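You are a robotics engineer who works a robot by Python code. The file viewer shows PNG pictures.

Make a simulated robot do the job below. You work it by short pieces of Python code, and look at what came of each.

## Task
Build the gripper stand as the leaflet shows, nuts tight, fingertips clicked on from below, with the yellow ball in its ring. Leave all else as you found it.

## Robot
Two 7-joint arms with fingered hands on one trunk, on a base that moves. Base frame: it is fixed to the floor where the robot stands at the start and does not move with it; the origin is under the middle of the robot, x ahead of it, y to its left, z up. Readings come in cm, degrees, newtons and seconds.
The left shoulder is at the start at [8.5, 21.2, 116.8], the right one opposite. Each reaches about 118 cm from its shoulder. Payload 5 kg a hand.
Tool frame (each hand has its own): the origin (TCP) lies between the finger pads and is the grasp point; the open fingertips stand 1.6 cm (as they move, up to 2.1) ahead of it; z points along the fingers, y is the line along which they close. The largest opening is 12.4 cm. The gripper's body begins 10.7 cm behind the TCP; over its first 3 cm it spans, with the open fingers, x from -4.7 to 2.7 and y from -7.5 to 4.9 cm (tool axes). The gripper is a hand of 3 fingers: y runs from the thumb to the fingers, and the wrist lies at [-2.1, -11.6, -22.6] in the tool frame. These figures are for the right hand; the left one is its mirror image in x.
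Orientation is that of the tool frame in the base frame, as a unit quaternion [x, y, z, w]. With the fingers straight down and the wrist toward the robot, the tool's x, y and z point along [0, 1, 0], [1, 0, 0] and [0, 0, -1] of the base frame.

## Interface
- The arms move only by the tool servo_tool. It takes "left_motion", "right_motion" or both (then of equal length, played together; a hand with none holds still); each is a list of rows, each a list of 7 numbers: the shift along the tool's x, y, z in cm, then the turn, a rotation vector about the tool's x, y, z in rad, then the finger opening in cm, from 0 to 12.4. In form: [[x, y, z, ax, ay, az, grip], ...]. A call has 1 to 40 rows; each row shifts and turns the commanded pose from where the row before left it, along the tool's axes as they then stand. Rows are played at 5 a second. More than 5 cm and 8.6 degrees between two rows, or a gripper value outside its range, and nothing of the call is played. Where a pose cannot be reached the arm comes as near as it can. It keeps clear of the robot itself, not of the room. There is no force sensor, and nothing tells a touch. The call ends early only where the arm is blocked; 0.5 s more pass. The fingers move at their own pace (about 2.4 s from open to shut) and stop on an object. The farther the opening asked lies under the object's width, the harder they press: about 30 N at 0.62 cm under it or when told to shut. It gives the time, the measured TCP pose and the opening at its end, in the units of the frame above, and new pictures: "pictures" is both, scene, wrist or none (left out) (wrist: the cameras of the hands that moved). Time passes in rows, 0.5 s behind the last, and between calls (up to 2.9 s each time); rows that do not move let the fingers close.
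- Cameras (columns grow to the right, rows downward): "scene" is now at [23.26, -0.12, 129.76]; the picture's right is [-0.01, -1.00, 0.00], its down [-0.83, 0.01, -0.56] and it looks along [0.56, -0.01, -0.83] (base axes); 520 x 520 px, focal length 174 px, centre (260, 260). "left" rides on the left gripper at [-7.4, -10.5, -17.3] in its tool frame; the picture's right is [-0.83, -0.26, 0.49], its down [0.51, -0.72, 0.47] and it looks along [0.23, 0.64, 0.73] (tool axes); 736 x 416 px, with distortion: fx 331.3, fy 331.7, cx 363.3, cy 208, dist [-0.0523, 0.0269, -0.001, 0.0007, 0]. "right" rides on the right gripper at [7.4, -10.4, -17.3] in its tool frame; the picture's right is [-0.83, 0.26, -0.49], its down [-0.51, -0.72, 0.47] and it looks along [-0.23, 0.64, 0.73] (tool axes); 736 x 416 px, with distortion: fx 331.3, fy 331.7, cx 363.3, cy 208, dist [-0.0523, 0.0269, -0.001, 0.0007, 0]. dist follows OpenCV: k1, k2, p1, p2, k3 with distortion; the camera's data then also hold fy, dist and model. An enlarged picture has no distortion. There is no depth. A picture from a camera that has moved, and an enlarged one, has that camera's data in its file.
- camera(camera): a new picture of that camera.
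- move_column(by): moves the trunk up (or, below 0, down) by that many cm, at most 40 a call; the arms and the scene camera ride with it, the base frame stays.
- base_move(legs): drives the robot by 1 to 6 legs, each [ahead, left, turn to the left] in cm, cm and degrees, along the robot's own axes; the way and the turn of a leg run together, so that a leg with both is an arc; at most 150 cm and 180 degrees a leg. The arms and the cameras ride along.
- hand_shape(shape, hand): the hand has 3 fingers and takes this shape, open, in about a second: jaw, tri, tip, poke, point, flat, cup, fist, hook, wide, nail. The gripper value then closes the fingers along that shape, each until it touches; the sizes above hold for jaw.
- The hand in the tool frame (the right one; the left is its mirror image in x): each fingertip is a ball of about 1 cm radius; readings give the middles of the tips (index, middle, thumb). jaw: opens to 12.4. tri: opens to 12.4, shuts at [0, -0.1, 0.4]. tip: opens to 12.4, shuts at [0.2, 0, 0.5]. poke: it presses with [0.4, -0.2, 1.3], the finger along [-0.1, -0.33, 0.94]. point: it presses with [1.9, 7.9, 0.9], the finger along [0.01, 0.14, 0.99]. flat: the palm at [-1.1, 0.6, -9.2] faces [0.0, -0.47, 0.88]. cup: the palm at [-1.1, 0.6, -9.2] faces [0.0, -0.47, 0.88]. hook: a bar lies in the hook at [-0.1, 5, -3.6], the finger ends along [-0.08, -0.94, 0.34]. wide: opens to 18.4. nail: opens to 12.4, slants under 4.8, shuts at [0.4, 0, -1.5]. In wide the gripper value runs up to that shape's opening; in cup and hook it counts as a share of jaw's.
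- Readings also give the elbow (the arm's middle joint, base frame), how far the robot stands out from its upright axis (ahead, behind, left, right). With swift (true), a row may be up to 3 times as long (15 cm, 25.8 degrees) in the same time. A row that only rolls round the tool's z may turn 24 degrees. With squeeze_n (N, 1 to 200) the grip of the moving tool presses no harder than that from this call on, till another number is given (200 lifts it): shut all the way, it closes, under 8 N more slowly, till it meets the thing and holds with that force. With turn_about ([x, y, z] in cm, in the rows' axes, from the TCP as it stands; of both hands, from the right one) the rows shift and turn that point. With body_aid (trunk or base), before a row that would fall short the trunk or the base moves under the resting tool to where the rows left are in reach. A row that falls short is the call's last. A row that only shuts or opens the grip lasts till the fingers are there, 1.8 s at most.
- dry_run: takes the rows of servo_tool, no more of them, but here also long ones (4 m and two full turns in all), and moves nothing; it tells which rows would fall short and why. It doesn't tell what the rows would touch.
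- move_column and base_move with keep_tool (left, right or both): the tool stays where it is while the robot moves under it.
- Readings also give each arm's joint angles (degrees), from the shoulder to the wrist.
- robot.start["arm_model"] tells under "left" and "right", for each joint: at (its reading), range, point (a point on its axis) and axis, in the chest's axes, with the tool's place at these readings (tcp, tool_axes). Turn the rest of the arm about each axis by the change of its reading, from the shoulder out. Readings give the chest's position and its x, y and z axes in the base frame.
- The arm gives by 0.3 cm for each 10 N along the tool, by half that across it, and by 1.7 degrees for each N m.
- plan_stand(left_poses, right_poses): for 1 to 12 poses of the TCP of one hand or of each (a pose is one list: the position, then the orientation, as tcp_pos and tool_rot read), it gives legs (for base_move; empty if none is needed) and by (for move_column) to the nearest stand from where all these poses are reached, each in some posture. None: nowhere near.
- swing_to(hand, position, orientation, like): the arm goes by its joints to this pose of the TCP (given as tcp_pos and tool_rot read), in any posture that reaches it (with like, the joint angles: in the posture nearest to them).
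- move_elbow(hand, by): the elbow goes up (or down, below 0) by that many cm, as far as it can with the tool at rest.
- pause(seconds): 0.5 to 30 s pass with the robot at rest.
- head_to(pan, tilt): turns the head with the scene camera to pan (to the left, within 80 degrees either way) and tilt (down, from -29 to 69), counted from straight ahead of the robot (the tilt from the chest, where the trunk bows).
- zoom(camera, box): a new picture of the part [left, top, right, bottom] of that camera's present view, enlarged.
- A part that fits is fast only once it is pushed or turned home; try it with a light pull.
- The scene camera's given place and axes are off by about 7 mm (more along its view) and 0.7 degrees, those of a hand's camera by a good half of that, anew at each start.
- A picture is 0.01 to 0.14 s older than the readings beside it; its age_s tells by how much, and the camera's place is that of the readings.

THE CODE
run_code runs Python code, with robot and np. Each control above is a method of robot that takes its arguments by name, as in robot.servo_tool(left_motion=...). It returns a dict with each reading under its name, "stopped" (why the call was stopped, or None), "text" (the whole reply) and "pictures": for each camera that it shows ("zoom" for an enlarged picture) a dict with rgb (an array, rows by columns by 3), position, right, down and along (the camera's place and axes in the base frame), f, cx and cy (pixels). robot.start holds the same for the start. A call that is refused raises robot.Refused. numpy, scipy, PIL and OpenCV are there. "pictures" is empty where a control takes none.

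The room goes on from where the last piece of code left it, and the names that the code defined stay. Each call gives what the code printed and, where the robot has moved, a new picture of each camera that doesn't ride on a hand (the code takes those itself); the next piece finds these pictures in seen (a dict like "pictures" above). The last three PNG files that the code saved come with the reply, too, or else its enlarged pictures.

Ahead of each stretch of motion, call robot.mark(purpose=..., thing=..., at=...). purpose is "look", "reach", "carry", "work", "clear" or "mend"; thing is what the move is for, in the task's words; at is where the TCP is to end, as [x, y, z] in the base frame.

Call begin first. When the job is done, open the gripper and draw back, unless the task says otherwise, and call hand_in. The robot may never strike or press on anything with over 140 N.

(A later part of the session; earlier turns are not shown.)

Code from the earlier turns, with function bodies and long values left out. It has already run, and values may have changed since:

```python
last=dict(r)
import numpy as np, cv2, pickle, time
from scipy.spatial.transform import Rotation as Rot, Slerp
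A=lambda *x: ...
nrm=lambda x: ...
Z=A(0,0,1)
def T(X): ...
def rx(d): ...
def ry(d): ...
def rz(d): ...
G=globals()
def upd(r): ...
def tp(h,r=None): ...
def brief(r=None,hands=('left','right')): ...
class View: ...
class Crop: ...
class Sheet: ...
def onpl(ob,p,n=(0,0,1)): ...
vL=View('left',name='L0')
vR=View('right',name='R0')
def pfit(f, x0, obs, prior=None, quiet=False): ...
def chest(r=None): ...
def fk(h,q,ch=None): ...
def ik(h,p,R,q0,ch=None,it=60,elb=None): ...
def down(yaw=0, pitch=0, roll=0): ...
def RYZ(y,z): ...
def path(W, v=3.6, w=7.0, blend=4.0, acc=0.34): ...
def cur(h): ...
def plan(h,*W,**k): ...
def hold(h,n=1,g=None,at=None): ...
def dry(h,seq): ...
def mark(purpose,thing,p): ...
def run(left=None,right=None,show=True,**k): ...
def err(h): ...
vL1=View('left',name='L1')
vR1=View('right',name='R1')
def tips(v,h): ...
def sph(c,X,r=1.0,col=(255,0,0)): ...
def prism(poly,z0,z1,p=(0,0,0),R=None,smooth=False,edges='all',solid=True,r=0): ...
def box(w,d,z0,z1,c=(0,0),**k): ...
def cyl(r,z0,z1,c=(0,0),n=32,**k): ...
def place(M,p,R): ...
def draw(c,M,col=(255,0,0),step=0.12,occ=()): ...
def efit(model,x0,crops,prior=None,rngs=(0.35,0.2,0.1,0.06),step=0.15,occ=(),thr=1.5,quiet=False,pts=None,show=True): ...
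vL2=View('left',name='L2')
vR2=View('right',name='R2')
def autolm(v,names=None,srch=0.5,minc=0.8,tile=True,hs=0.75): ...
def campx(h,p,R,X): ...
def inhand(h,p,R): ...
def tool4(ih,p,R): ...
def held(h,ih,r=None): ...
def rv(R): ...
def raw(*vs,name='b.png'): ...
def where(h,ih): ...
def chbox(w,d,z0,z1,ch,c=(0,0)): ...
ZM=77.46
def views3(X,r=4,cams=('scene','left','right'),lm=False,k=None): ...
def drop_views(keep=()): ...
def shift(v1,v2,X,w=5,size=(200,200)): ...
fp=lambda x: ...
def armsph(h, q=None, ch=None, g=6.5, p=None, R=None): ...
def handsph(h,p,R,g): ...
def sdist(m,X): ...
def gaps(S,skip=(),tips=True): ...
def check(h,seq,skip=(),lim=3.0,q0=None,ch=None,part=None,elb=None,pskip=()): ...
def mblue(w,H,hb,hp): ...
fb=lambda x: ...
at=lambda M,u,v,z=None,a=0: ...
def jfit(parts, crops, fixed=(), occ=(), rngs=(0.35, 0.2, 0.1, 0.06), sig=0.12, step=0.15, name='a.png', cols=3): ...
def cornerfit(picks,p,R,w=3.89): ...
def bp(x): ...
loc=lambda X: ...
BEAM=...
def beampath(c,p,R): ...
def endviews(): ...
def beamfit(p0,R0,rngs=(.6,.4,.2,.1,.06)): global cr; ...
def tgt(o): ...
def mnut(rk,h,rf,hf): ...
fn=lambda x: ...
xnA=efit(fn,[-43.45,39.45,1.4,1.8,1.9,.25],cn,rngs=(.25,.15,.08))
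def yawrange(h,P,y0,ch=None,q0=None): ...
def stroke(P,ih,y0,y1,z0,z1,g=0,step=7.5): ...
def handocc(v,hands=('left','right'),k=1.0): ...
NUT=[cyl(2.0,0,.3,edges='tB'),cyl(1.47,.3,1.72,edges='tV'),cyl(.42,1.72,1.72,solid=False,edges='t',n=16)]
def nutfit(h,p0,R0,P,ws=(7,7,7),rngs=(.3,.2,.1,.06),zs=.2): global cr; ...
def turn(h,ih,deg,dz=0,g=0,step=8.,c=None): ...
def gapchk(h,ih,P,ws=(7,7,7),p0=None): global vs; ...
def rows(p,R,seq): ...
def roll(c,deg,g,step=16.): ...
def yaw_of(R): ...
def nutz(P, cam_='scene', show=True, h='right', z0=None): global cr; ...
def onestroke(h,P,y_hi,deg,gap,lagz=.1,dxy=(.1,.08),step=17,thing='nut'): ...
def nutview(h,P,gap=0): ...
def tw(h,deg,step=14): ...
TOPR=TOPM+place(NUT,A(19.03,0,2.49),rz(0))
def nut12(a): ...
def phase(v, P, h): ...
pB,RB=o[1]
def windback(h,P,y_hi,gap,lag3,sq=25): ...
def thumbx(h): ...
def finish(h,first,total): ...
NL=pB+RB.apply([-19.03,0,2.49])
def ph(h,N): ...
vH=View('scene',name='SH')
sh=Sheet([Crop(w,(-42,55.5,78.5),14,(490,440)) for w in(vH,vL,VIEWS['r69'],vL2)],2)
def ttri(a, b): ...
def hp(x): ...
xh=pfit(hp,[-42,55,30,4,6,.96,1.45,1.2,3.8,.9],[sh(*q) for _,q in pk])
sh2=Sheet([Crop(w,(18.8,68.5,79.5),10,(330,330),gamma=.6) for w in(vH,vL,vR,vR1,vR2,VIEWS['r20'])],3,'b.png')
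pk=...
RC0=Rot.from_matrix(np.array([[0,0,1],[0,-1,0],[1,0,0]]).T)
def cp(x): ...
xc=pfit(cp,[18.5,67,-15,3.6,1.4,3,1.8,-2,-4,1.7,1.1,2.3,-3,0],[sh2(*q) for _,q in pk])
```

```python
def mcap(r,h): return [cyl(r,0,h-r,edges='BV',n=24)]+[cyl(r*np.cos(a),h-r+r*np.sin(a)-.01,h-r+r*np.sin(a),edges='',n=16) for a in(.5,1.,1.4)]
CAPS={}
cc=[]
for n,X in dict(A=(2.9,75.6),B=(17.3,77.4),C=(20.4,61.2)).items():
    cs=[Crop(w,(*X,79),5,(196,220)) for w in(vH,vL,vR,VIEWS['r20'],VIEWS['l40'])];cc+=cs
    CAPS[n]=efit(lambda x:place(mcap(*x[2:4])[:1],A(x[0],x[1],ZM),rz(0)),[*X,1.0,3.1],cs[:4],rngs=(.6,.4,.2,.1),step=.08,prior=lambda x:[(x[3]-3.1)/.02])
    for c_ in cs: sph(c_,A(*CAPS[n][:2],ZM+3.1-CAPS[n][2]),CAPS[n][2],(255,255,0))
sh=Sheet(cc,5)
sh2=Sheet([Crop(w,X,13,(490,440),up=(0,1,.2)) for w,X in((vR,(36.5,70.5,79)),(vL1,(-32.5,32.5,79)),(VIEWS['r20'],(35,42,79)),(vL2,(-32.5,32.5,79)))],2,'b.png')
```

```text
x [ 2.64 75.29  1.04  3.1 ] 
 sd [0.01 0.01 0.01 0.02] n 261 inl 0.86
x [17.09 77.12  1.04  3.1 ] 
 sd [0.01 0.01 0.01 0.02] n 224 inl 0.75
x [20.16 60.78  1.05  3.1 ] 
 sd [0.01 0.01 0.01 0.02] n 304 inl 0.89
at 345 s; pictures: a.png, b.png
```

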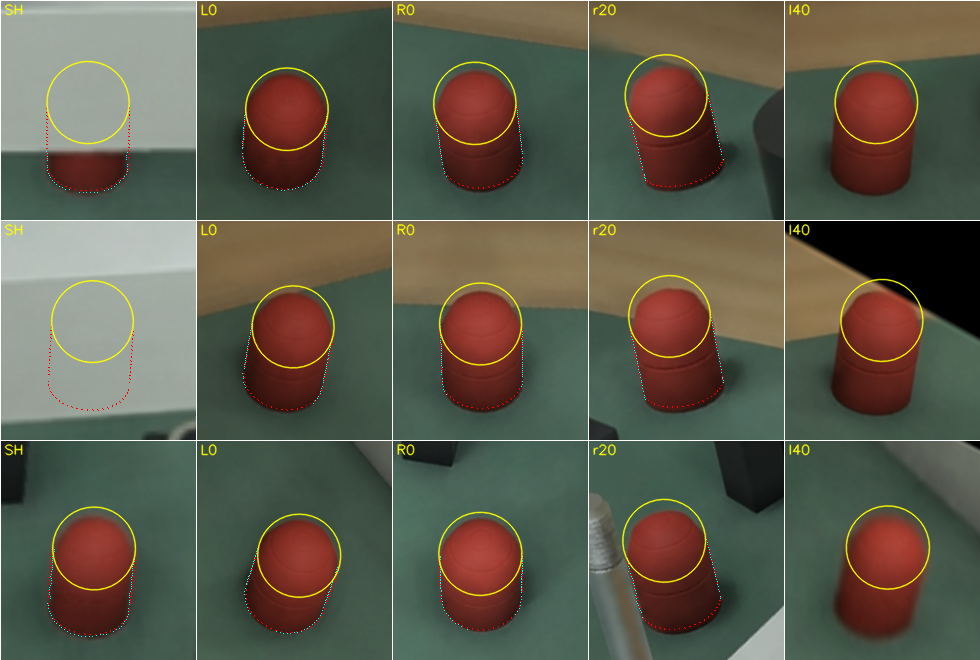

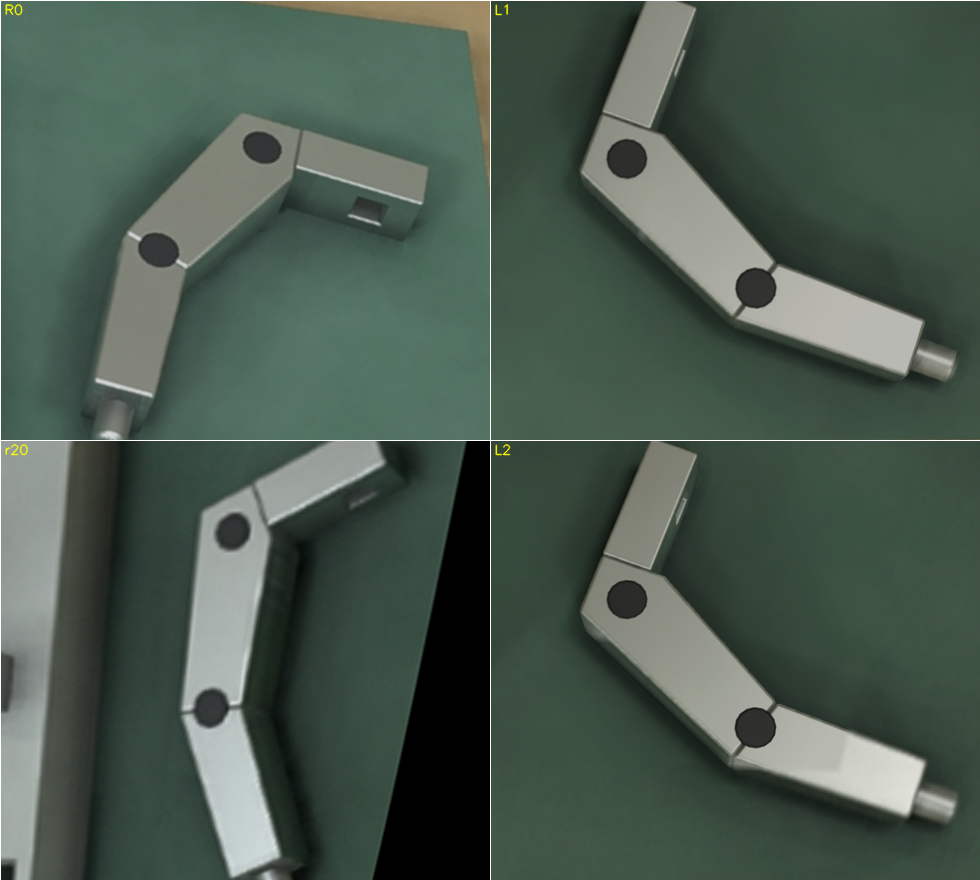

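```python
zt=ZM+1.8
P={k:onpl(sh2(*q),zt) for k,q in dict(rt=(649,441),rb=(697,454),jt=(604,556),jb=(651,569),ko=(581,610),ki=(666,577),bo=(733,762),bi=(776,703),eo=(910,817),ei=(926,762),a=(627,599),b=(755,727)).items()}
P['pin']=onpl(sh2(952,808),ZM+.9)
ex=nrm(P['jb']-P['rb']);ez=np.cross(ex,Z)
for k,X in P.items(): print(k,((X-P['rb'])@ex).round(2),((X-P['rb'])@ez).round(2))
Q={k:onpl(sh2(*q),zt) for k,q in dict(rt=(428,167),rb=(424,202),jt=(302,130),jb=(296,167),ko=(242,113),a=(262,147),b=(159,250),eo=(96,380),ei=(153,395)).items()}
ex=nrm(Q['jb']-Q['rb']+Q['jt']-Q['rt']);ez=np.cross(ex,Z)
for k,X in Q.items(): print(k,((X-Q['rb'])@ex).round(2),((X-Q['rb'])@ez).round(2))
for q in[(357,197),(388,203),(380,225),(348,218),(403,240)]:
    X=onpl(sh2(*q),Q['rb'],ez);print(((X-Q['rb'])@ex).round(2),(X[2]-ZM).round(2))
```

```text
rt 0.1 1.38
rb 0.0 0.0
jt 3.66 1.31
jb 3.57 0.0
ko 5.29 1.33
ki 3.64 -0.46
bo 7.75 -3.84
bi 5.9 -4.37
eo 7.55 -8.57
ei 6.05 -8.53
a 4.58 0.3
b 6.69 -4.06
pin 6.77 -9.64
rt 0.01 1.27
rb 0.0 0.0
jt 3.65 1.31
jb 3.64 -0.04
ko 5.36 1.3
a 4.65 0.32
b 6.81 -4.05
eo 7.67 -8.53
ei 6.21 -8.51
1.74 1.24
0.89 1.35
0.81 0.37
1.72 0.28
0.04 0.01
at 345 s; pictures: none, as the robot has not moved
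```

```python
print(chest()[0],rv(chest()[1]),T([*last['robot x, y, heading'][:2],0]))
FR=[box(3.63,1.8,0,1.3,c=(.515,0))]
def ext(poly,w,**k):
    # outline in the x-z plane, thickness w along y
    P=A(poly)
    if np.cross(P[1]-P[0],P[2]-P[1])<0: P=P[::-1]
    return prism(P,-w/2,w/2,R=rx(90),**k)
FING=[ext([(-1.3,0),(2.33,0),(2.33,1.3),(-1.3,1.3)],1.8,edges='TBV'),ext([(2.33,1.3),(2.33,-.46),(4.66,-4.36),(6.47,-3.84),(4.03,1.3)],1.8,edges='TBV'),ext([(4.66,-4.36),(4.84,-8.52),(6.3,-8.52),(6.47,-3.84)],1.8,edges='TBV'),cyl(.45,-9.7,-8.52,c=(5.55,0),edges='V',n=16),
      ext([(3.32+.52*np.cos(t),.31+.52*np.sin(t)) for t in np.arange(16)*np.pi/8],1.8,edges='tb',smooth=True),ext([(5.5+.52*np.cos(t),-4.05+.52*np.sin(t)) for t in np.arange(16)*np.pi/8],1.8,edges='tb',smooth=True)]
def lying(a,b):
    d=(b-a)[:2];ang=np.degrees(np.arctan2(d[1],d[0])-np.arctan2(4.36,2.18));R=rz(ang)*rx(90)
    return A(a[0],a[1],ZM+.9)-R.apply([3.32,0,.31]),R
FP={n:lying(LM[n+'a'],LM[n+'b']) for n in('F1','F2','F3')}
for n,(p,R) in FP.items(): print(n,p,R.as_matrix().round(2).T.tolist());OBST[n]=place(FING[:4],p,R)
for n,x in CAPS.items(): OBST['cap'+n]=at([cyl(1.05,0,2.7)],*x[:2])
OBST['spacer']=at([cyl(2.55,0,2.8)],*LM['spacerhole'][:2]);OBST['disc']=at([cyl(4,0,1.1)],37.9,55.4);OBST['nutA']=at(NUT[:2],*xnA[:2])
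HUB=[prism(ttri(4.03,6.0),0,1.2),prism(ttri(1.0,1.46),1.2,1.2,solid=False,edges='t')]+[box(.8,.8,1.2,2.2,c=(0,3.7),R=rz(k),edges='') for k in(0,120,240)]
OBST['hub']=at(HUB[:1],*xh[:2],a=xh[2])
CAMB=[box(3.45,3.7,0,1.38,c=(0,-.08)),box(3.45,2.3,-1.78,1.38,c=(0,-3.08)),cyl(.85,1.72,2.3,c=(-3.13,-.32),R=Rot.from_matrix(np.array([[0,1,0],[0,0,1],[1,0,0]]).T),edges='tV',n=24),box(1.66,1.06,1.38,1.38,solid=False,edges='t')]
pC0,RC_=A(xc[0],xc[1],ZM+1.72),rz(xc[2])*RC0;OBST['camb']=place(CAMB[:3],pC0,RC_)
cs=[draw(Crop(w,X,13,(330,330),up=(0,1,.2)),M) for w,X,M in((vR,(36.5,70.5,79),place(FING,*FP['F3'])),(vL1,(-32.5,32.5,79),place(FING,*FP['F1'])),(vR1,(18.5,68,79),place(CAMB,pC0,RC_)))];sh=Sheet(cs,3)
def chm(u,v,dz=0,hd=0):
    k=dz/15.;R=rz(90+hd);return A(u,v,0)+R.apply([2.62-4.33*k,0,133.05+15.14*k]),R*ry(17.85-14.1*k)
gam=24
ihC_R=RYZ((0,0,-1),(-np.cos(np.radians(gam)),np.sin(np.radians(gam)),0));ihC_p=A(.5,-3.25,-.2)   # tool in block frame
def intool(p,R): return (-R.inv().apply(p),R.inv())
ihC=intool(ihC_p,ihC_R);CSEAT=pB+RB.apply([-12.77,0,2.49])
qR=np.array([60,30,-45,60,80,-80,-70.])
for (u,v,dz) in[(4,-8,0),(4,-8,-6),(4,-5,0)]:
    ch=chm(u,v,dz);print('stand',u,v,dz)
    for nm,(p,R),sk,q0 in[('campick',tool4(ihC,pC0,RC_),('camb',),qR),('camplace',tool4(ihC,CSEAT,RB),(),[70,50,-40,120,90,-60,-60]),('spacer',(A(8.9,76,79.8),down(75)),('spacer',),qR)]:
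        q,e,Pj=ik('right',p,R,q0,ch,it=150);print(' ',nm,end=' ');check('right',[(p,R,5)],sk,q0=q,ch=ch)
```

```text
[  0.22 -19.46 132.96] [-14.12  14.4   88.05] [ -0.08 -21.99   0.  ]
F1 [-33.99  37.15  78.36] [[-0.33, -0.94, 0.0], [0.0, 0.0, 1.0], [-0.94, 0.33, 0.0]]
F2 [37.41 46.7  78.36] [[-0.91, -0.42, -0.0], [0.0, -0.0, 1.0], [-0.42, 0.91, 0.0]]
F3 [40.25 72.01 78.36] [[-0.98, 0.19, 0.0], [-0.0, -0.0, 1.0], [0.19, 0.98, 0.0]]
stand 4 -8 0
  campick right 1 rows ikerr 0.0 end J [ 76.  21. -59.  40. 101. -84. -64.] elb [ 39.  37. 110.] | gaps: table 1.9(finger@0), capB 2.5(finger@0)
  camplace right 1 rows ikerr 0.3 end J [ 102.   35.  -99.  144.   33.  -53. -119.] elb [ 49.  38. 128.] | gaps: beam 0.2(tip@0)
  spacer right 1 rows ikerr 0.0 end J [ 70.  19. -51.  57.  78. -65. -56.] elb [ 38.  34. 106.] | gaps: capA 0.5(finger@0), capB 2.2(thumb@0), table 2.7(thumb@0)
stand 4 -8 -6
  campick right 1 rows ikerr 0.0 end J [ 83.  28. -62.  54. 105. -84. -55.] elb [ 45.  37. 106.] | gaps: table 1.9(finger@0), capB 2.5(finger@0)
  camplace right 1 rows ikerr 4.7 end J [ 113.   34.  -93.  144.   42.  -56. -118.] elb [ 49.  40. 126.] | gaps: beam 0.2(tip@0)
  spacer right 1 rows ikerr 0.0 end J [ 77.  23. -53.  67.  78. -68. -48.] elb [ 41.  36. 101.] | gaps: capA 0.5(finger@0), capB 2.2(thumb@0), table 2.7(thumb@0)
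stand 4 -5 0
  campick right 1 rows ikerr 0.0 end J [ 73.  26. -60.  51. 102. -82. -59.] elb [ 43.  37. 109.] | gaps: table 1.9(finger@0), capB 2.5(finger@0)
  camplace right 1 rows ikerr 5.0 end J [ 100.   33.  -98.  144.   31.  -57. -117.] elb [ 49.  41. 126.] | gaps: beam 0.2(tip@0)
  spacer right 1 rows ikerr 0.0 end J [ 67.  22. -52.  65.  76. -65. -51.] elb [ 40.  36. 105.] | gaps: capA 0.5(finger@0), capB 2.2(thumb@0), table 2.7(thumb@0)
at 345 s; pictures: a.png
```

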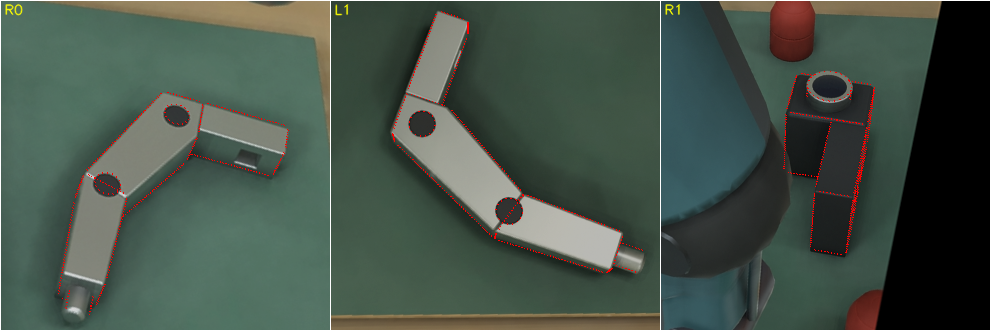

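```python
for (u,v,dz) in[(7,-11,0),(7,-11,-5),(8,-12,-8)]:
    ch=chm(u,v,dz);print('stand',u,v,dz)
    for nm,(p,R),sk,q0 in[('campick',tool4(ihC,pC0,RC_),('camb',),qR),('camplace',tool4(ihC,CSEAT,RB),(),[70,50,-40,120,90,-60,-60]),('spacer',(A(8.9,76,79.8),down(75)),('spacer',),qR)]:
        q,e,Pj=ik('right',p,R,q0,ch,it=150);print(' ',nm,end=' ');check('right',[(p,R,5)],sk,q0=q,ch=ch)
ch=chm(7,-11,0)
print(*yawrange('left',(-.5,40,122),-60,ch,[100,30,-80,110,90,-70,0]),sep='\n');print(*yawrange('right',(-.5,40,122),60,ch,[100,30,-80,110,90,-70,0]),sep='\n')
```

```text
stand 7 -11 0
  campick right 1 rows ikerr 0.0 end J [ 80.  11. -55.  23.  96. -87. -71.] elb [ 35.  37. 112.] | gaps: table 1.9(finger@0), capB 2.5(finger@0)
  camplace right 1 rows ikerr 0.0 end J [ 104.   31. -100.  139.   35.  -50. -119.] elb [ 50.  36. 129.] | gaps: beam 0.2(tip@0)
  spacer right 1 rows ikerr 0.0 end J [ 74.  13. -52.  47.  78. -64. -59.] elb [ 36.  34. 108.] | gaps: capA 0.5(finger@0), capB 2.2(thumb@0), table 2.7(thumb@0)
stand 7 -11 -5
  campick right 1 rows ikerr 0.0 end J [ 85.  20. -61.  42. 102. -85. -60.] elb [ 42.  36. 107.] | gaps: table 1.9(finger@0), capB 2.5(finger@0)
  camplace right 1 rows ikerr 0.0 end J [ 113.   30.  -95.  141.   42.  -53. -118.] elb [ 49.  38. 127.] | gaps: beam 0.2(tip@0)
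  spacer right 1 rows ikerr 0.0 end J [ 79.  17. -53.  57.  78. -67. -52.] elb [ 39.  35. 103.] | gaps: capA 0.5(finger@0), capB 2.2(thumb@0), table 2.7(thumb@0)
stand 8 -12 -8
  campick right 1 rows ikerr 0.0 end J [ 89.  21. -62.  45. 104. -85. -56.] elb [ 44.  36. 105.] | gaps: table 1.9(finger@0), capB 2.5(finger@0)
  camplace right 1 rows ikerr 0.0 end J [ 118.   29.  -92.  140.   47.  -54. -119.] elb [ 49.  38. 126.] | gaps: beam 0.2(tip@0)
  spacer right 1 rows ikerr 0.0 end J [ 84.  17. -54.  59.  79. -68. -49.] elb [ 41.  36. 102.] | gaps: capA 0.5(finger@0), capB 2.2(thumb@0), table 2.7(thumb@0)
(120.0, array([ 168.,    3., -145.,  112.,  147.,  -84.,  172.]), array([-15.,  20., 172.]))
(-255.0, array([ 138.,   25., -107.,  116.,  119., -113., -171.]), array([-31.,  33., 154.]))
(262.5, array([ 135.,    8., -103.,  104.,  120., -113., -172.]), array([ 31.,  36., 154.]))
(-120.0, array([ 166.,  -13., -140.,   99.,  160.,  -86.,  172.]), array([ 15.,  20., 170.]))
at 345 s; pictures: none, as the robot has not moved
```

```python
mark('reach','camera block',tp('right')[0]+[7,11,0])
r=upd(robot.base_move(legs=[[11.1,-6.9,0.9]]));CMD.clear();brief();print(T([*last['robot x, y, heading'][:2],0]))
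vN=View('scene',name='SN');vN.cover([110,200,350,345],6);autolm(vN,tile=False,srch=1.2)
```

```text
stopped: None | t 346.9 base [-0.42, -13.25, 54.6] trunk [-50.8, 5.5]
  left [ 24.59  51.44 117.97] y [0.954, -0.3, -0.003] z [-0.004, -0.002, -1.0] w 4.39 jaw elb [-25.  38. 147.] J [128, 18, -106, 91, 136, -54, -50]
  right [ 41.77  61.88 122.15] y [-0.781, 0.326, 0.532] z [-0.492, 0.204, -0.847] w 5.94 jaw elb [ 73.  12. 134.] J [113, 71, -93, 89, 154, -54, -72]
[  7.29 -11.07   0.  ]
SN F1a(-0.04,-0.04;0.99) F1b(-0.03,-0.05;0.92) F2a(-0.01,-0.01;0.99) F2b(-0.01,-0.02;0.98) F3a(-0.02,-0.05;0.99) cross(-0.03,-0.04;0.97) crossE(-0.04,-0.04;0.96) crossN(-0.03,-0.02;0.91) crossS(-0.03,-0.02;0.87) crossW(-0.02,-0.04;0.96) matNE(-0.04,-0.05;0.96) matSW(0.05,-0.06;0.89) nutA(-0.03,-0.04;0.97) spacerhole(-0.02,0.01;0.99)
at 347 s; pictures: scene, 796_zoom.png, 797_zoom.png, 798_zoom.png
```

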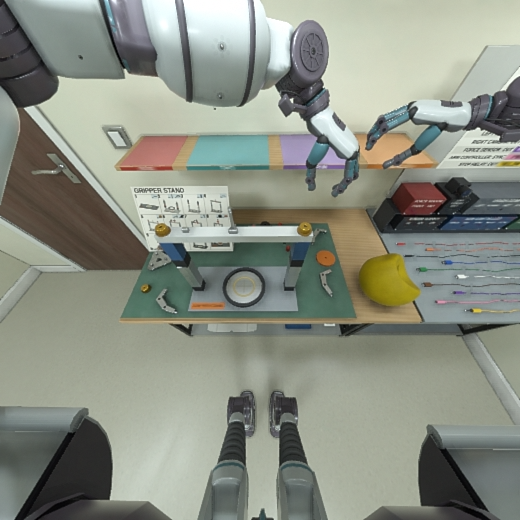

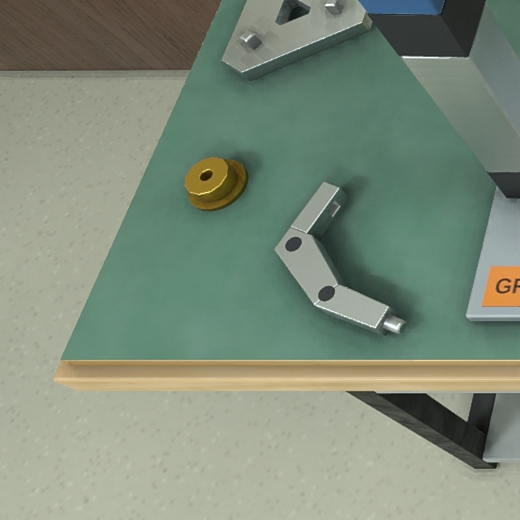

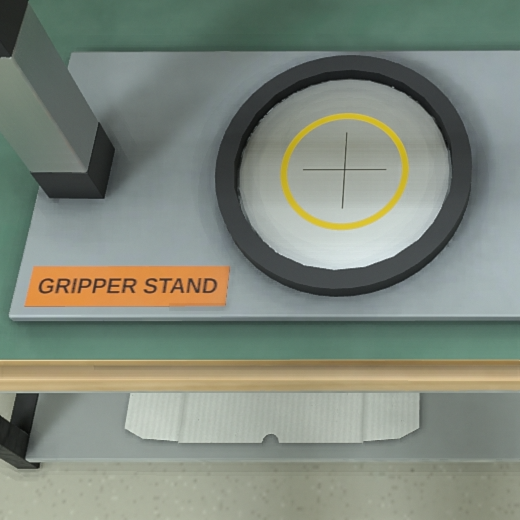

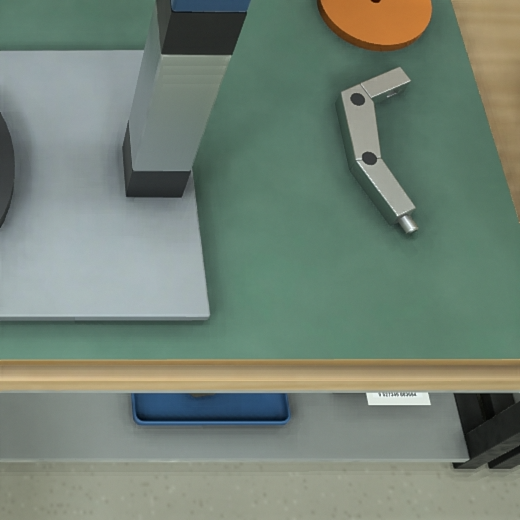

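```python
mark('reach','camera block',tool4(ihC,pC0,RC_)[0])
r=upd(robot.hand_shape(shape='tip',hand='right'));GRIP['right']=last['right_width'];brief(hands=['right']);print(last['right_fingertips'])
p,R=tp('right');vs=views3([p,p+R.apply([0,0,-6])],8,k=3)
sh=Sheet([sph(Crop(v,p+R.apply([0,0,-3]),22,(330,400),gamma=.8),tips(v,'right')) for v in vs],3)
```

```text
stopped: None | t 347.8 base [-0.43, -13.26, 54.6] trunk [-50.8, 5.5]
  right [ 41.76  61.86 122.12] y [-0.779, 0.329, 0.533] z [-0.491, 0.208, -0.846] w 11.66 tip elb [ 73.  12. 134.] J [113, 71, -93, 89, 154, -54, -72]
[[0.01, 7.07, 0.33], [-1.29, -0.39, -5.46], [-0.01, -7.23, 0.13]]
at 348 s; pictures: scene, a.png
```

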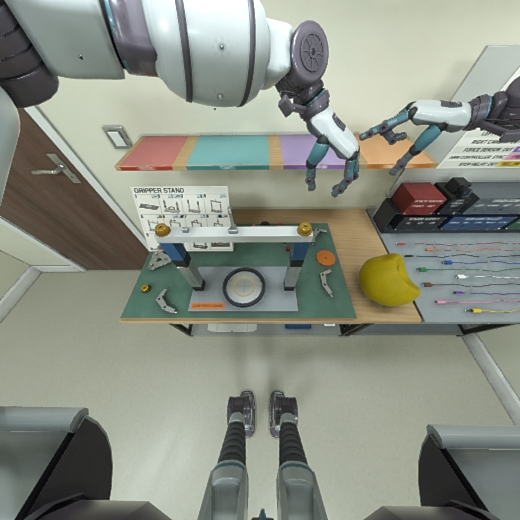

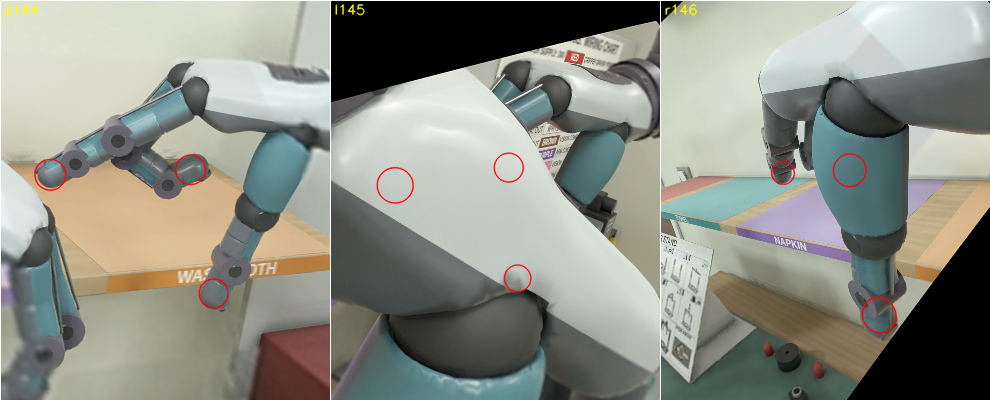

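```python
lib16=r'''
def handsph(h,p,R,g):
    s=1 if h=='right' else -1;a=g/2+1;L=[];shp=G.get('SHAPE',{}).get(h) or last[h+'_shape']
    for x in((.9,-1.6) if shp=='jaw' else (0.1,)): L+=[((x*s,a,.45),1.05,'tip'),((x*s,a+.7,-1.7),1.25,'finger'),((x*s,a*.75+1.9,-4.8),1.35,'finger'),((x*s,a*.4+2.6,-7.7),1.4,'finger')]
    if shp!='jaw': L+=[((-1.3*s,-.4,-5.5),1.05,'mid'),((-1.5*s,1.6,-4.2),1.3,'mid'),((-1.6*s,4.2,-5.6),1.4,'mid')]
    L+=[((0,-a,.35),1.05,'tip'),((0,-a-1.1,-1.7),1.35,'thumb'),((0,-a*.7-2.3,-4.3),1.5,'thumb'),((0,-a*.4-3,-7),2.0,'thumb'),((0,-4.3,-10),2.4,'thumb')]
    for x in(0,-2): L+=[((x*s,2.2,-11),2.6,'palm'),((x*s,-1.3,-13),2.8,'palm'),((x*s,-4.8,-15),2.9,'palm')]
    L+=[((-2*s,-8,-18),3.6,'palm'),((7.9*s,-11.3,-18.4),2.9,'camera'),((3.5*s,-10,-19.5),2.2,'camera')]
    return [(p+R.apply(c),r,n) for c,r,n in L]
def intool(p,R): return (-R.inv().apply(p),R.inv())
def handocc(v,hands=('left','right'),k=1.0):
    M=[]
    for h in hands:
        p,R=tp(h,v.read);s=1 if h=='right' else -1;t=np.array(v.read[h+'_fingertips']);L=[]
        def cap(a,b,r,e0=1.):
            a=A(a);b=A(b);d=nrm(b-a);e=nrm(np.cross(d,[1,0,0.01]));L.append(cyl(r*k,-r*k*e0,np.linalg.norm(b-a),n=10,p=a,R=Rot.from_matrix(np.array([np.cross(e,d),e,d]).T),edges=''))
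        for i in(0,1):
            if t[i][2]<-3: cap(t[i],(-1.5*s,1.6,-4.2),1.1);cap((-1.5*s,1.6,-4.2),(-1.6*s,4.2,-5.6),1.2);continue
            a=t[i]+[0,.25,0];j=t[i]+[0,.75,-1.9];kk=A(t[i][0],t[i][1]*.75+2,-4.8);cap(a,j,.95,.9);cap(j,kk,1.25,.8);cap(kk,(t[i][0],3.4,-10),1.4)
        a=t[2]+[0,-.25,0];j=t[2]+[0,-1.1,-1.9];k2=A(0,t[2][1]*.55-3,-6);cap(a,j,.95,.9);cap(j,k2,1.3,.8);cap(k2,(0,-4.3,-11),2.0)
        M+=place(L,p,R)
    return M
'''
open('lib16.py','w').write(lib16);exec(lib16)
ihC=intool(A(.67,-3.3,-.2),ihC_R);g7,Rg=tool4(ihC,pC0,RC_);print(g7,Rg.as_matrix().T.round(2))
c=cur('right')
sr=plan('right',(A(33,54,103),Rg,6.5),(A(22,57,86),Rg,5.6),(g7+[-.3,-2.5,3.6],Rg,5.4,.6),blend=4)
q=check('right',sr+path([sr[-1],(g7,Rg,5)]),lim=4);dry('right',sr+[(g7,Rg,5)])
c=cur('left');pw,Rw=A(-40,50,122),down(-62,25)
sl=plan('left',(c[0]+[-5,0,7],c[1],5),(pw,Rw,8));check('left',sl,lim=4);dry('left',sl)
print(campx('left',pw,Rw,[CSEAT,CSEAT+[0,-3,0],pB+[0,0,10],pB+[0,0,3]]))
```

```text
[18.69 70.05 79.85] [[-0.16 -0.9   0.41]
 [-0.98  0.18  0.  ]
 [-0.07 -0.4  -0.91]]
right 23 rows ikerr 0.0 end J [ 82.  13. -65.  25. 105. -84. -70.] elb [ 36.  37. 113.] | gaps: camb 0.9(tip@22), shelf 1.0(wrist@10), table 2.6(thumb@22), capB 2.7(mid@22), spacer 3.8(finger@22), capC 3.8(tip@16)
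right 20 rows: every row is in reach
right fingertips at the last pose, as now bent (base frame): [[50.3, 51.4, 79.6], [58.3, 48.5, 84.5], [60.5, 41.2, 79.7]]
left 22 rows ikerr 0.0 end J [ 72.  88. -47.  97. 143. -63. -64.] elb [-62.  -1. 132.] | gaps: 
left 22 rows: every row is in reach
left fingertips at the last pose, as now bent (base frame): [[-0.9, 62.8, 122.9], [-0.5, 65.2, 122.9], [-6.7, 64.3, 120.3]]
[[563. 132.  43.]
 [595. 121.  43.]
 [539.  35.  53.]
 [557.  83.  55.]]
at 348 s; pictures: scene
```

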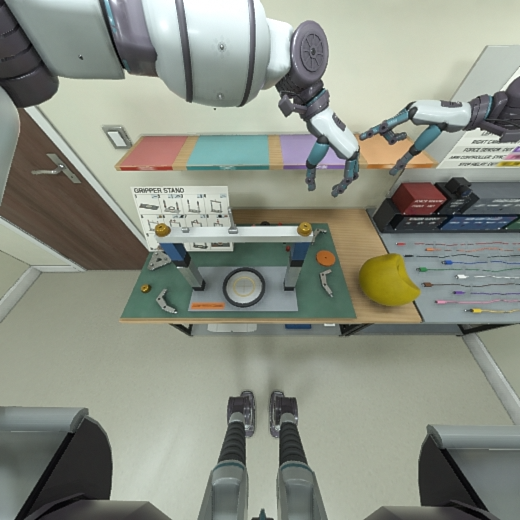

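```python
sr=plan('right',(A(35,52,104),Rg,6.5),(A(24,54,86),Rg,5.6),(A(20.5,57,84),Rg,5.6,.7),blend=4)
q=check('right',sr,lim=4)
sl=plan('left',(c[0]+[-5,0,7],c[1],5),(pw,Rw,8))
mark('reach','camera block',g7);run(left=sl,right=sr)
s2=plan('right',(g7+[-.3,-2.5,3.4],Rg,5.4,.6),(g7,Rg,5));check('right',s2,lim=4)
```

```text
right 16 rows ikerr 0.0 end J [ 76.  38. -70.  74. 109. -73. -48.] elb [ 55.  28. 112.] | gaps: shelf 3.5(wrist@10)
stopped: None | t 352.9 base [-0.42, -13.25, 54.6] trunk [-50.8, 5.5]
  left [-40.15  50.06 121.88] y [0.798, 0.426, 0.426] z [0.376, 0.199, -0.905] w 8.04 jaw elb [-62.  -2. 133.] J [124, 88, -100, 97, 145, -62, -66]
  right [20.47 56.75 83.88] y [-0.984, 0.178, 0.003] z [-0.075, -0.402, -0.913] w 5.44 tip elb [ 55.  33. 124.] J [97, 38, -108, 74, 138, -58, -60]
   err left (array([-0.15,  0.06, -0.12]), array([ 0.04, -0.21,  0.04]))
   err right (array([-0.03, -0.25, -0.12]), array([-0.1 ,  0.18,  0.04]))
right 8 rows ikerr 0.0 end J [ 84.  12. -72.  22. 112. -84. -72.] elb [ 35.  37. 114.] | gaps: camb 0.9(tip@7), shelf 2.2(fore@5), table 2.6(thumb@7), capB 2.7(mid@7), capC 2.7(tip@2), spacer 3.8(finger@7)
at 353 s; pictures: scene
```

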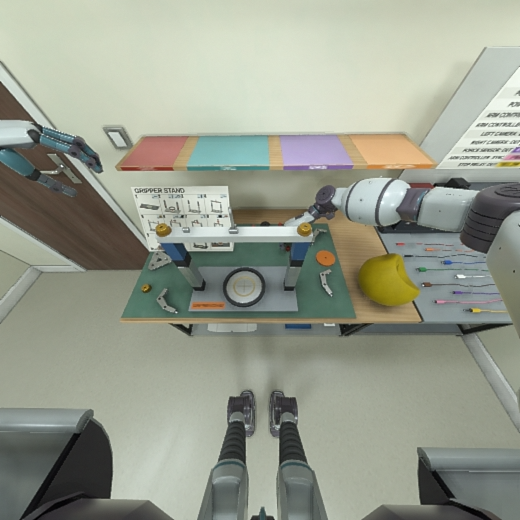

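```python
r=upd(robot.move_elbow(hand='right',by=-15));brief(hands=['right']);print(err('right'))
s2=plan('right',(g7+[0,-2,3.3],Rg,5.4,.7))
check('right',s2+path([s2[-1],(g7,Rg,5)]),lim=4)
run(right=s2)
check('right',plan('right',(g7,Rg,5)),lim=4)
v=View('right');v.look(pC0+[0,2,0],4);raw(v)
cr=[Crop(v,pC0+[0,2,0],11,(450,450),gamma=.6)]
x=efit(lambda x:place(CAMB,pC0+[x[0],x[1],0],rz(x[2])*RC_),[0,0,0],cr,occ=handocc(v,['right']),prior=lambda x:x/A(.5,.5,1));sh=Sheet(cr)
```

```text
stopped: None | t 354.6 base [-0.42, -13.26, 54.6] trunk [-51.0, 5.4]
  right [20.38 56.76 83.76] y [-0.984, 0.18, 0.002] z [-0.076, -0.402, -0.913] w 5.44 tip elb [ 54.  26. 108.] J [69, 35, -60, 74, 102, -78, -47]
(array([-0.12, -0.24, -0.24]), array([-0.12,  0.16, -0.07]))
right 9 rows ikerr 0.0 end J [ 82.  12. -62.  24. 102. -85. -70.] elb [ 36.  37. 113.] | gaps: camb 0.8(tip@7), shelf 2.4(fore@5), table 2.6(thumb@8), capB 2.7(mid@8), capC 2.7(tip@2), spacer 3.8(finger@8)
stopped: None | t 356.3 base [-0.42, -13.26, 54.6] trunk [-51.0, 5.4]
  right [18.65 67.88 83.15] y [-0.985, 0.175, 0.002] z [-0.073, -0.403, -0.912] w 5.3 tip elb [ 42.  34. 111.] J [78, 20, -59, 42, 101, -85, -60]
   err right (array([-0.04, -0.17,  0.  ]), array([-0.17,  0.12,  0.21]))
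right 3 rows ikerr 0.0 end J [ 81.  12. -60.  24. 100. -85. -70.] elb [ 36.  37. 113.] | gaps: camb 0.8(tip@1), table 2.6(thumb@2), capB 2.7(mid@2), shelf 2.8(fore@0), spacer 3.8(finger@2)
x [ 0.01 -0.13  0.22] 
 sd [0.01 0.01 0.46] n 147 inl 0.73
at 356 s; pictures: scene, b.png, a.png
```

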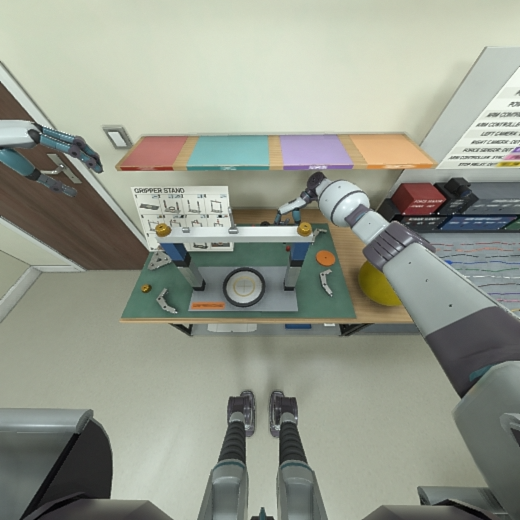

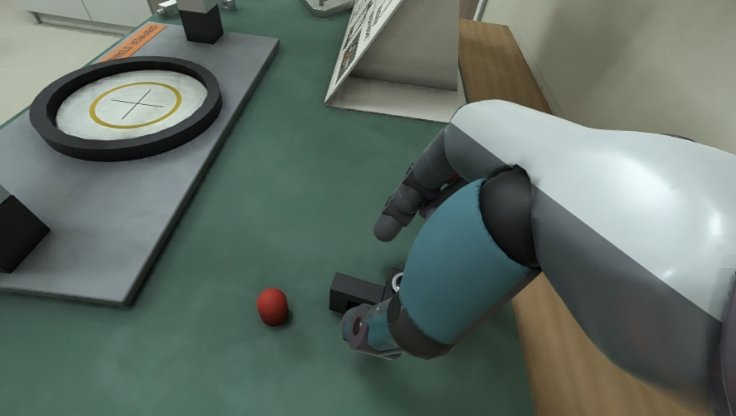

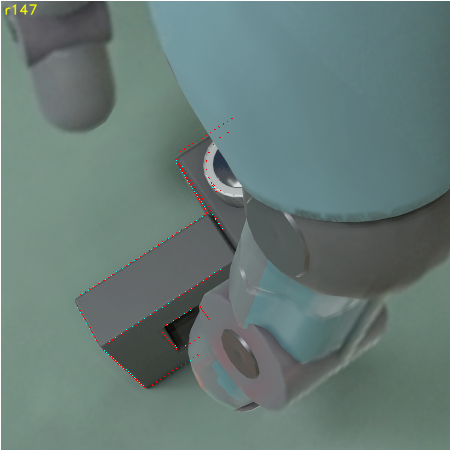

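```python
s=plan('right',(g7+[.04,.04,.05],Rg,4.8,.45));s+=hold('right',1,0,at=s[-1])
mark('reach','camera block',g7);run(right=s,squeeze_n=22);print(last['right_fingertips'])
ihR=inhand('right',pC0+[0,-.13,0],RC_);print(ihR[0],ihC[0])
OBST.pop('camb');OBST['beam']=place(TOPR[:6]+TOPR[-3:-1]+place(NUT[:2],A(-19.03,0,2.49),rz(0)),pB,RB)
c=cur('right');p,R=tool4(ihR,CSEAT+[0,0,1.8],RB)
def mid(Ra,Rb,t): return Ra*Rot.from_rotvec((Ra.inv()*Rb).as_rotvec()*t)
print(np.degrees((c[1].inv()*R).magnitude()))
sr=plan('right',(c[0]+[0,-1.5,4],c[1],0,.5),(A(21,56.5,85),c[1],0),(A(30,47,100),mid(c[1],R,.1),0),(A(31,31,116),mid(c[1],R,.4),0),(A(5,30,121),mid(c[1],R,.85),0),(p+[0,-1.5,3],R,0),(p,R,0,.4),blend=4)
check('right',sr,lim=4,part=(CAMB[:2],ihR));r=dry('right',sr)
```

```text
stopped: None | t 358.9 base [-0.42, -13.25, 54.6] trunk [-51.0, 5.4]
  right [18.75 69.98 79.84] y [-0.985, 0.173, 0.001] z [-0.072, -0.402, -0.913] w 2.63 tip elb [ 35.  37. 113.] J [81, 12, -59, 24, 100, -86, -70]
   err right (array([ 0.02, -0.12, -0.06]), array([-0.06,  0.08,  0.32]))
[[0.12, 2.13, 0.52], [-1.25, -0.48, -6.26], [-0.03, -2.48, 0.29]]
[ 2.8  -0.13  1.98] [ 2.74 -0.2   1.95]
172.58337350788813
right 38 rows ikerr 11.7 end J [  29.  -14.  -31.  139.   23. -108.  161.] elb [15.  5. 88.] | gaps: beam* 0.1(PART@37), beam 0.2(tip@37), table* 0.9(PART@0), capC* 1.2(PART@2), shelf 2.4(fore@2), capC 3.1(tip@4), blueL* 3.4(PART@37), table 3.5(thumb@0), capB 3.6(mid@0)
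right 38 rows: right hand would fall short: row 27, 28, 29, 30, 31, 32, 33, 34, 35, 36 (row 27: joint 4 at its end (1 is at the shoulder); short by 0.9 cm and 3.0 degrees; another posture of the arm reaches the last pose; with body_aid the robot looks for a place from which the rows are in reach)
right fingertips at the last pose, as now bent (base frame): [[10.6, 37.4, 112.5], [12.8, 30.8, 115.1], [10.4, 37.0, 117.1]]
at 359 s; pictures: scene
```

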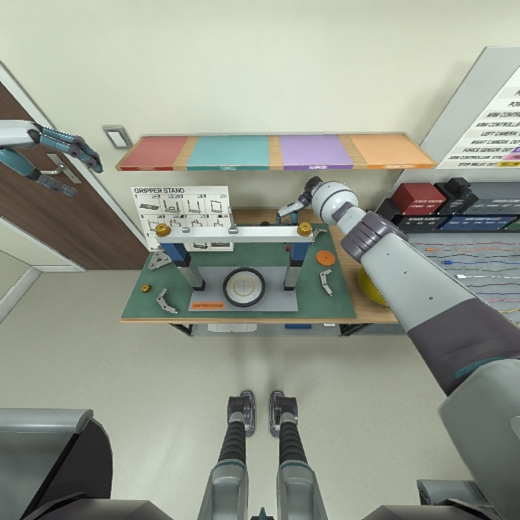

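```python
lib17=r'''
def qik(h,p,R,q0,elb=None):
    q,e,P=ik(h,A(p),R,q0,it=150,elb=None if elb is None else A(elb))
    if e>.1: print('  ik err',round(e,2),A(p))
    return q
def jway(h,qs,g,n=5,end=None):
    # poses along a joint-space line through the postures qs (first: present); the model's small error is blended out
    W=[]
    for a,b in zip(qs,qs[1:]):
        for t in np.linspace(0,1,n+1)[1:]:
            x,M,_,_=fk(h,A(a)+(A(b)-A(a))*t);W.append((x,Rot.from_matrix(M),g))
    if end is not None: W[-1]=(A(end[0]),end[1],g)
    return W
def mid(Ra,Rb,t): return Ra*Rot.from_rotvec((Ra.inv()*Rb).as_rotvec()*t)
'''
open('lib17.py','w').write(lib17);exec(lib17)
q1=qik('right',(22,55,87),c[1],last['right_joint angles'],elb=(54,26,108))
q3=qik('right',p+[0,-1.5,5],R,[104,31,-100,139,35,-50,-119]);print(q1,q3)
for t in(.25,.5,.75):
    x,M,P_,_=fk('right',q1+(q3-q1)*t);print(x,M.T.round(2).tolist(),P_[3].round(0),P_[5].round(0))
```

```text
[ 66.92  38.12 -54.6   79.97 100.41 -81.5  -43.16] [ 112.7    29.67  -96.29  141.72   43.06  -52.17 -115.78]
[12.8  58.48 94.45] [[0.33, -0.93, -0.19], [-0.94, -0.31, -0.14], [0.07, 0.22, -0.97]] [ 54.  30. 114.] [ 21.  59. 118.]
[  2.72  57.83 104.2 ] [[0.76, -0.37, -0.54], [-0.64, -0.58, -0.5], [-0.13, 0.73, -0.67]] [ 52.  33. 120.] [ 11.  49. 126.]
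[ -6.92  50.03 113.63] [[0.8, 0.41, -0.44], [-0.24, -0.44, -0.86], [-0.55, 0.8, -0.26]] [ 51.  36. 128.] [  7.  36. 130.]
at 359 s; pictures: none, as the robot has not moved
```

```python
q2=qik('right',(24,52,116),down(72,-5),q1,elb=(58,25,122))
q3=qik('right',p+[0,0,7],R,[104,31,-100,139,35,-50,-119]);print(q2,q3)
W=jway('right',[q2,q3],0,6,end=(p+[0,0,7],R))
for w in W: print(w[0])
sr=plan('right',(c[0]+[0,-1.5,4.5],c[1],0,.5),(A(21.5,55.5,85.5),c[1],0),(A(25,52,100),mid(c[1],down(72,-5),.6),0),(A(24,52,116),down(72,-5),0),*W,(p,R,0,.4),blend=4)
check('right',sr,lim=4,part=(CAMB[:2],ihR));r=dry('right',sr)
```

```text
[ 82.51  49.78 -47.48 110.93  91.74 -85.76 -17.1 ] [ 115.65   30.38  -95.71  140.05   47.38  -49.87 -117.63]
[ 18.01  53.56 116.16]
[ 11.55  54.12 117.31]
[  4.68  53.02 119.06]
[ -2.16  49.74 120.78]
[ -8.24  44.13 121.78]
[-12.68  36.5  121.53]
right 44 rows ikerr 0.0 end J [ 105.   30.  -98.  139.   37.  -52. -119.] elb [ 50.  37. 130.] | gaps: beam -0.9(finger@31), beam* 0.1(PART@43), table* 1.0(PART@0), capC* 1.6(PART@2), shelf 2.0(fore@2), blueL* 3.4(PART@43), capC 3.5(tip@4), table 3.5(thumb@0), capB 3.6(mid@0)
right 40 rows: every row is in reach
right fingertips at the last pose, as now bent (base frame): [[10.5, 37.3, 112.5], [12.8, 30.7, 115.1], [10.4, 37.0, 117.1]]
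at 359 s; pictures: scene
```

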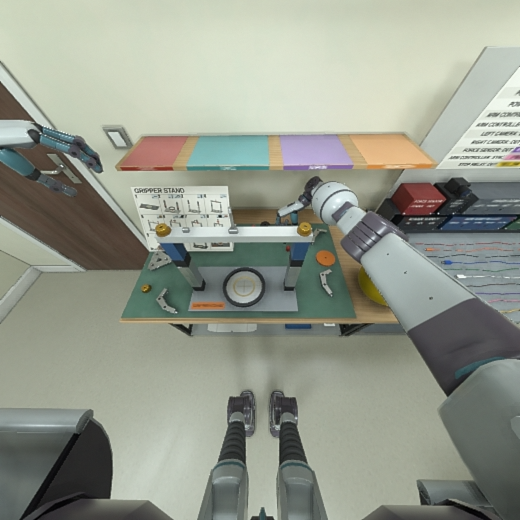

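```python
R2=down(72,-5);q2=qik('right',(23,52,121),R2,q1,elb=(58,25,125))
q3=qik('right',p+[0,0,13],R,[104,31,-100,139,35,-50,-119]);print(q2,q3)
W=jway('right',[q2,q3],0,6,end=(p+[0,0,13],R))
sr=plan('right',(c[0]+[0,-1.5,5],c[1],0,.5),(A(21.5,55.5,86),c[1],0),(A(25,52,100),mid(c[1],R2,.6),0),(A(23,52,121),R2,0),*W,(p+[0,0,3],R,0),(p,R,0,.4),blend=4)
check('right',sr,lim=4,part=(CAMB[:2],ihR));check('right',sr[:-5],lim=6,part=(CAMB[:2],ihR));r=dry('right',sr)
```

```text
[ 89.81  49.21 -50.55 109.74  95.45 -86.82 -14.68] [ 120.92   30.92  -90.8   139.25   57.91  -50.09 -120.46]
right 46 rows ikerr 0.0 end J [ 105.   30.  -97.  139.   37.  -52. -120.] elb [ 50.  36. 130.] | gaps: beam* 0.1(PART@45), beam 0.2(tip@45), table* 1.0(PART@0), shelf 1.6(wrist@4), capC* 2.0(PART@2), blueL* 3.4(PART@45), table 3.6(thumb@0), capB 3.6(mid@0)
right 41 rows ikerr 0.0 end J [ 113.   31.  -86.  139.   57.  -55. -123.] elb [ 50.  36. 137.] | gaps: table* 1.0(PART@0), shelf 1.6(wrist@4), capC* 2.0(PART@2), beam 3.3(finger@34), table 3.6(thumb@0), capB 3.6(mid@0), capC 4.0(tip@4), spacer 5.1(mid@0), capB* 5.1(PART@0), plate* 5.4(PART@5), blueR* 5.5(PART@13), beam* 5.6(PART@13)
right 40 rows: every row is in reach
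right fingertips at the last pose, as now bent (base frame): [[10.6, 37.3, 112.5], [12.8, 30.7, 115.1], [10.4, 37.0, 117.1]]
at 359 s; pictures: scene
```

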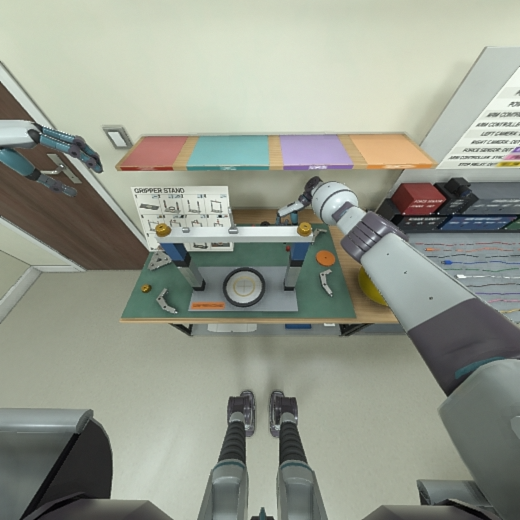

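```python
ph_=p+[0,-.3,.3]
sa=plan('right',(c[0]+[0,-1.5,4.4],c[1],0,.5),(A(21.5,55.5,85),c[1],0),(A(25,52,100),mid(c[1],R2,.6),0),(A(23,52,121),R2,0),blend=4)
sb=path([sa[-1],*W,(ph_+[0,0,3],R,0),(ph_,R,0,.4)],blend=4)
mark('carry','camera block',ph_);r=run(right=sa)
if not r['stopped'] and last['right_width']>2:
    check('right',sb,lim=4,part=(CAMB[:2],ihR));r=dry('right',sb)
    if 'every row' in r['text']:
        run(right=sb);where('right',ihR)
        vs=views3([CSEAT+[0,-1,1.5]],5.5,k=5);raw(*vs[1:])
        cr=[Crop(v,CSEAT+[0,-1,1.5],11,(330,400),gamma=.6) for v in vs]
        PEGC=chbox(1.6,1.0,2.49,3.5,.15,(-12.77,0))
        TOP2=BEAM[:5]+PEGC+place(NUT,A(19.03,0,2.49),rz(0))+place(NUT,A(-19.03,0,2.49),rz(0))
        p0,R0=held('right',ihR)
        for c_ in cr: draw(c_,place(CAMB,p0,R0)+place(TOP2,pB,RB))
        sh=Sheet(cr,3)
```

```text
stopped: None | t 362.9 base [-0.42, -13.25, 54.6] trunk [-51.0, 5.4]
  right [ 23.39  51.8  121.07] y [-0.95, 0.299, -0.086] z [0.081, -0.032, -0.996] w 2.48 tip elb [ 63.  26. 124.] J [90, 49, -50, 109, 96, -87, -16]
   err right (array([ 0.39, -0.2 ,  0.07]), array([-0.32,  0.14,  0.53]))
right 31 rows ikerr 0.0 end J [ 105.   31.  -97.  140.   38.  -52. -120.] elb [ 50.  36. 130.] | gaps: beam 0.5(tip@30), beam* 0.5(PART@30), blueL* 3.5(PART@30)
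right 31 rows: every row is in reach
right fingertips at the last pose, as now bent (base frame): [[10.4, 37.1, 112.8], [13.0, 29.8, 115.2], [10.4, 36.8, 117.4]]
stopped: None | t 369.5 base [-0.42, -13.25, 54.6] trunk [-51.0, 5.4]
  right [-12.37  35.92 114.81] y [-0.001, -0.001, -1.0] z [-0.917, 0.399, 0.0] w 2.51 tip elb [ 50.  34. 119.] J [89, 31, -83, 140, 41, -61, -133]
   err right (array([ 0.31, -0.28, -0.02]), array([-0.18,  0.22,  0.38]))
   part [-13.06  39.28 114.94] [-0.38  0.12  0.53]
at 370 s; pictures: scene, b.png, a.png
```

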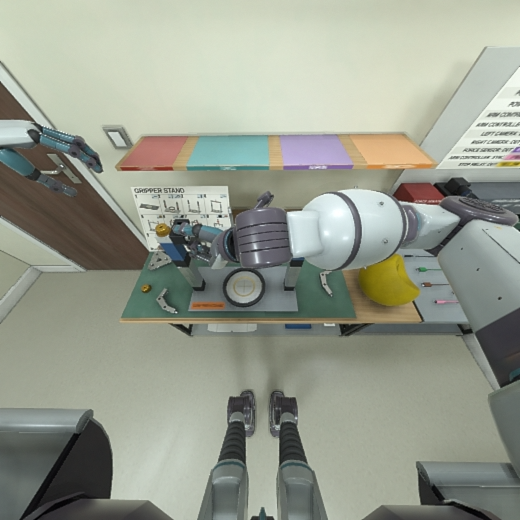

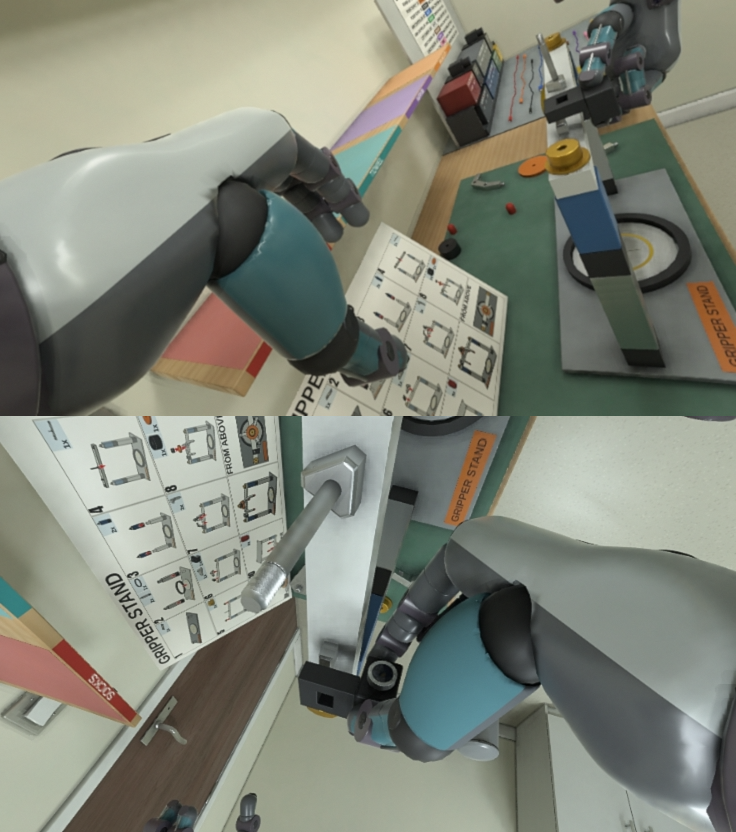

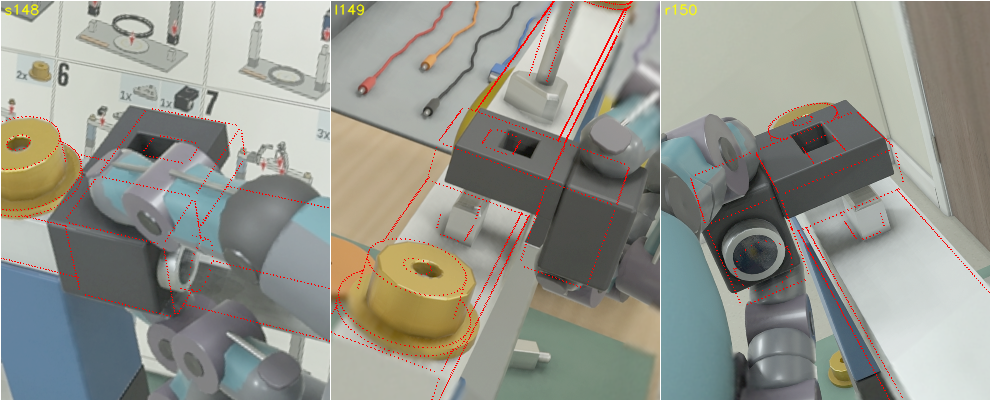

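```python
for v in vs: v.look([NL+[0,0,1],pB+[0,0,4],pB+[0,0,9]],2.5,5)
oc=handocc(vs[0],['right'],1.3)+place([box(4.6,7.2,-2.3,2,c=(0,-1.3))],p0,R0)
c2=[Crop(vs[0],NL+[2,0,0],14,(330,400)),Crop(vs[1],NL+[5,0,1],12,(330,400)),Crop(vs[2],pB+[-5,0,4],15,(330,400))]
(pB,RB),=jfit([(TOP2,pB,RB,(.2,.2,.03,.3,.05,.2))],c2,occ=oc,rngs=(.6,.4,.2,.1,.06),sig=.35,name='b.png')
cr=[Crop(v,CSEAT+[0,-1.5,2],8.5,(440,440),gamma=.55) for v in vs];sh=Sheet(cr,2)
```

```text
part 0 [ -0.48  39.96 110.38] tilt/turn [ 0.21 -0.02  0.29] moved [ 0.09  0.08 -0.02] axis [-0.002, -0.0, 1.0]
  cams [ 0.05  0.04 -0.02 -0.4  -0.47  0.32]
at 370 s; pictures: b.png, a.png
```

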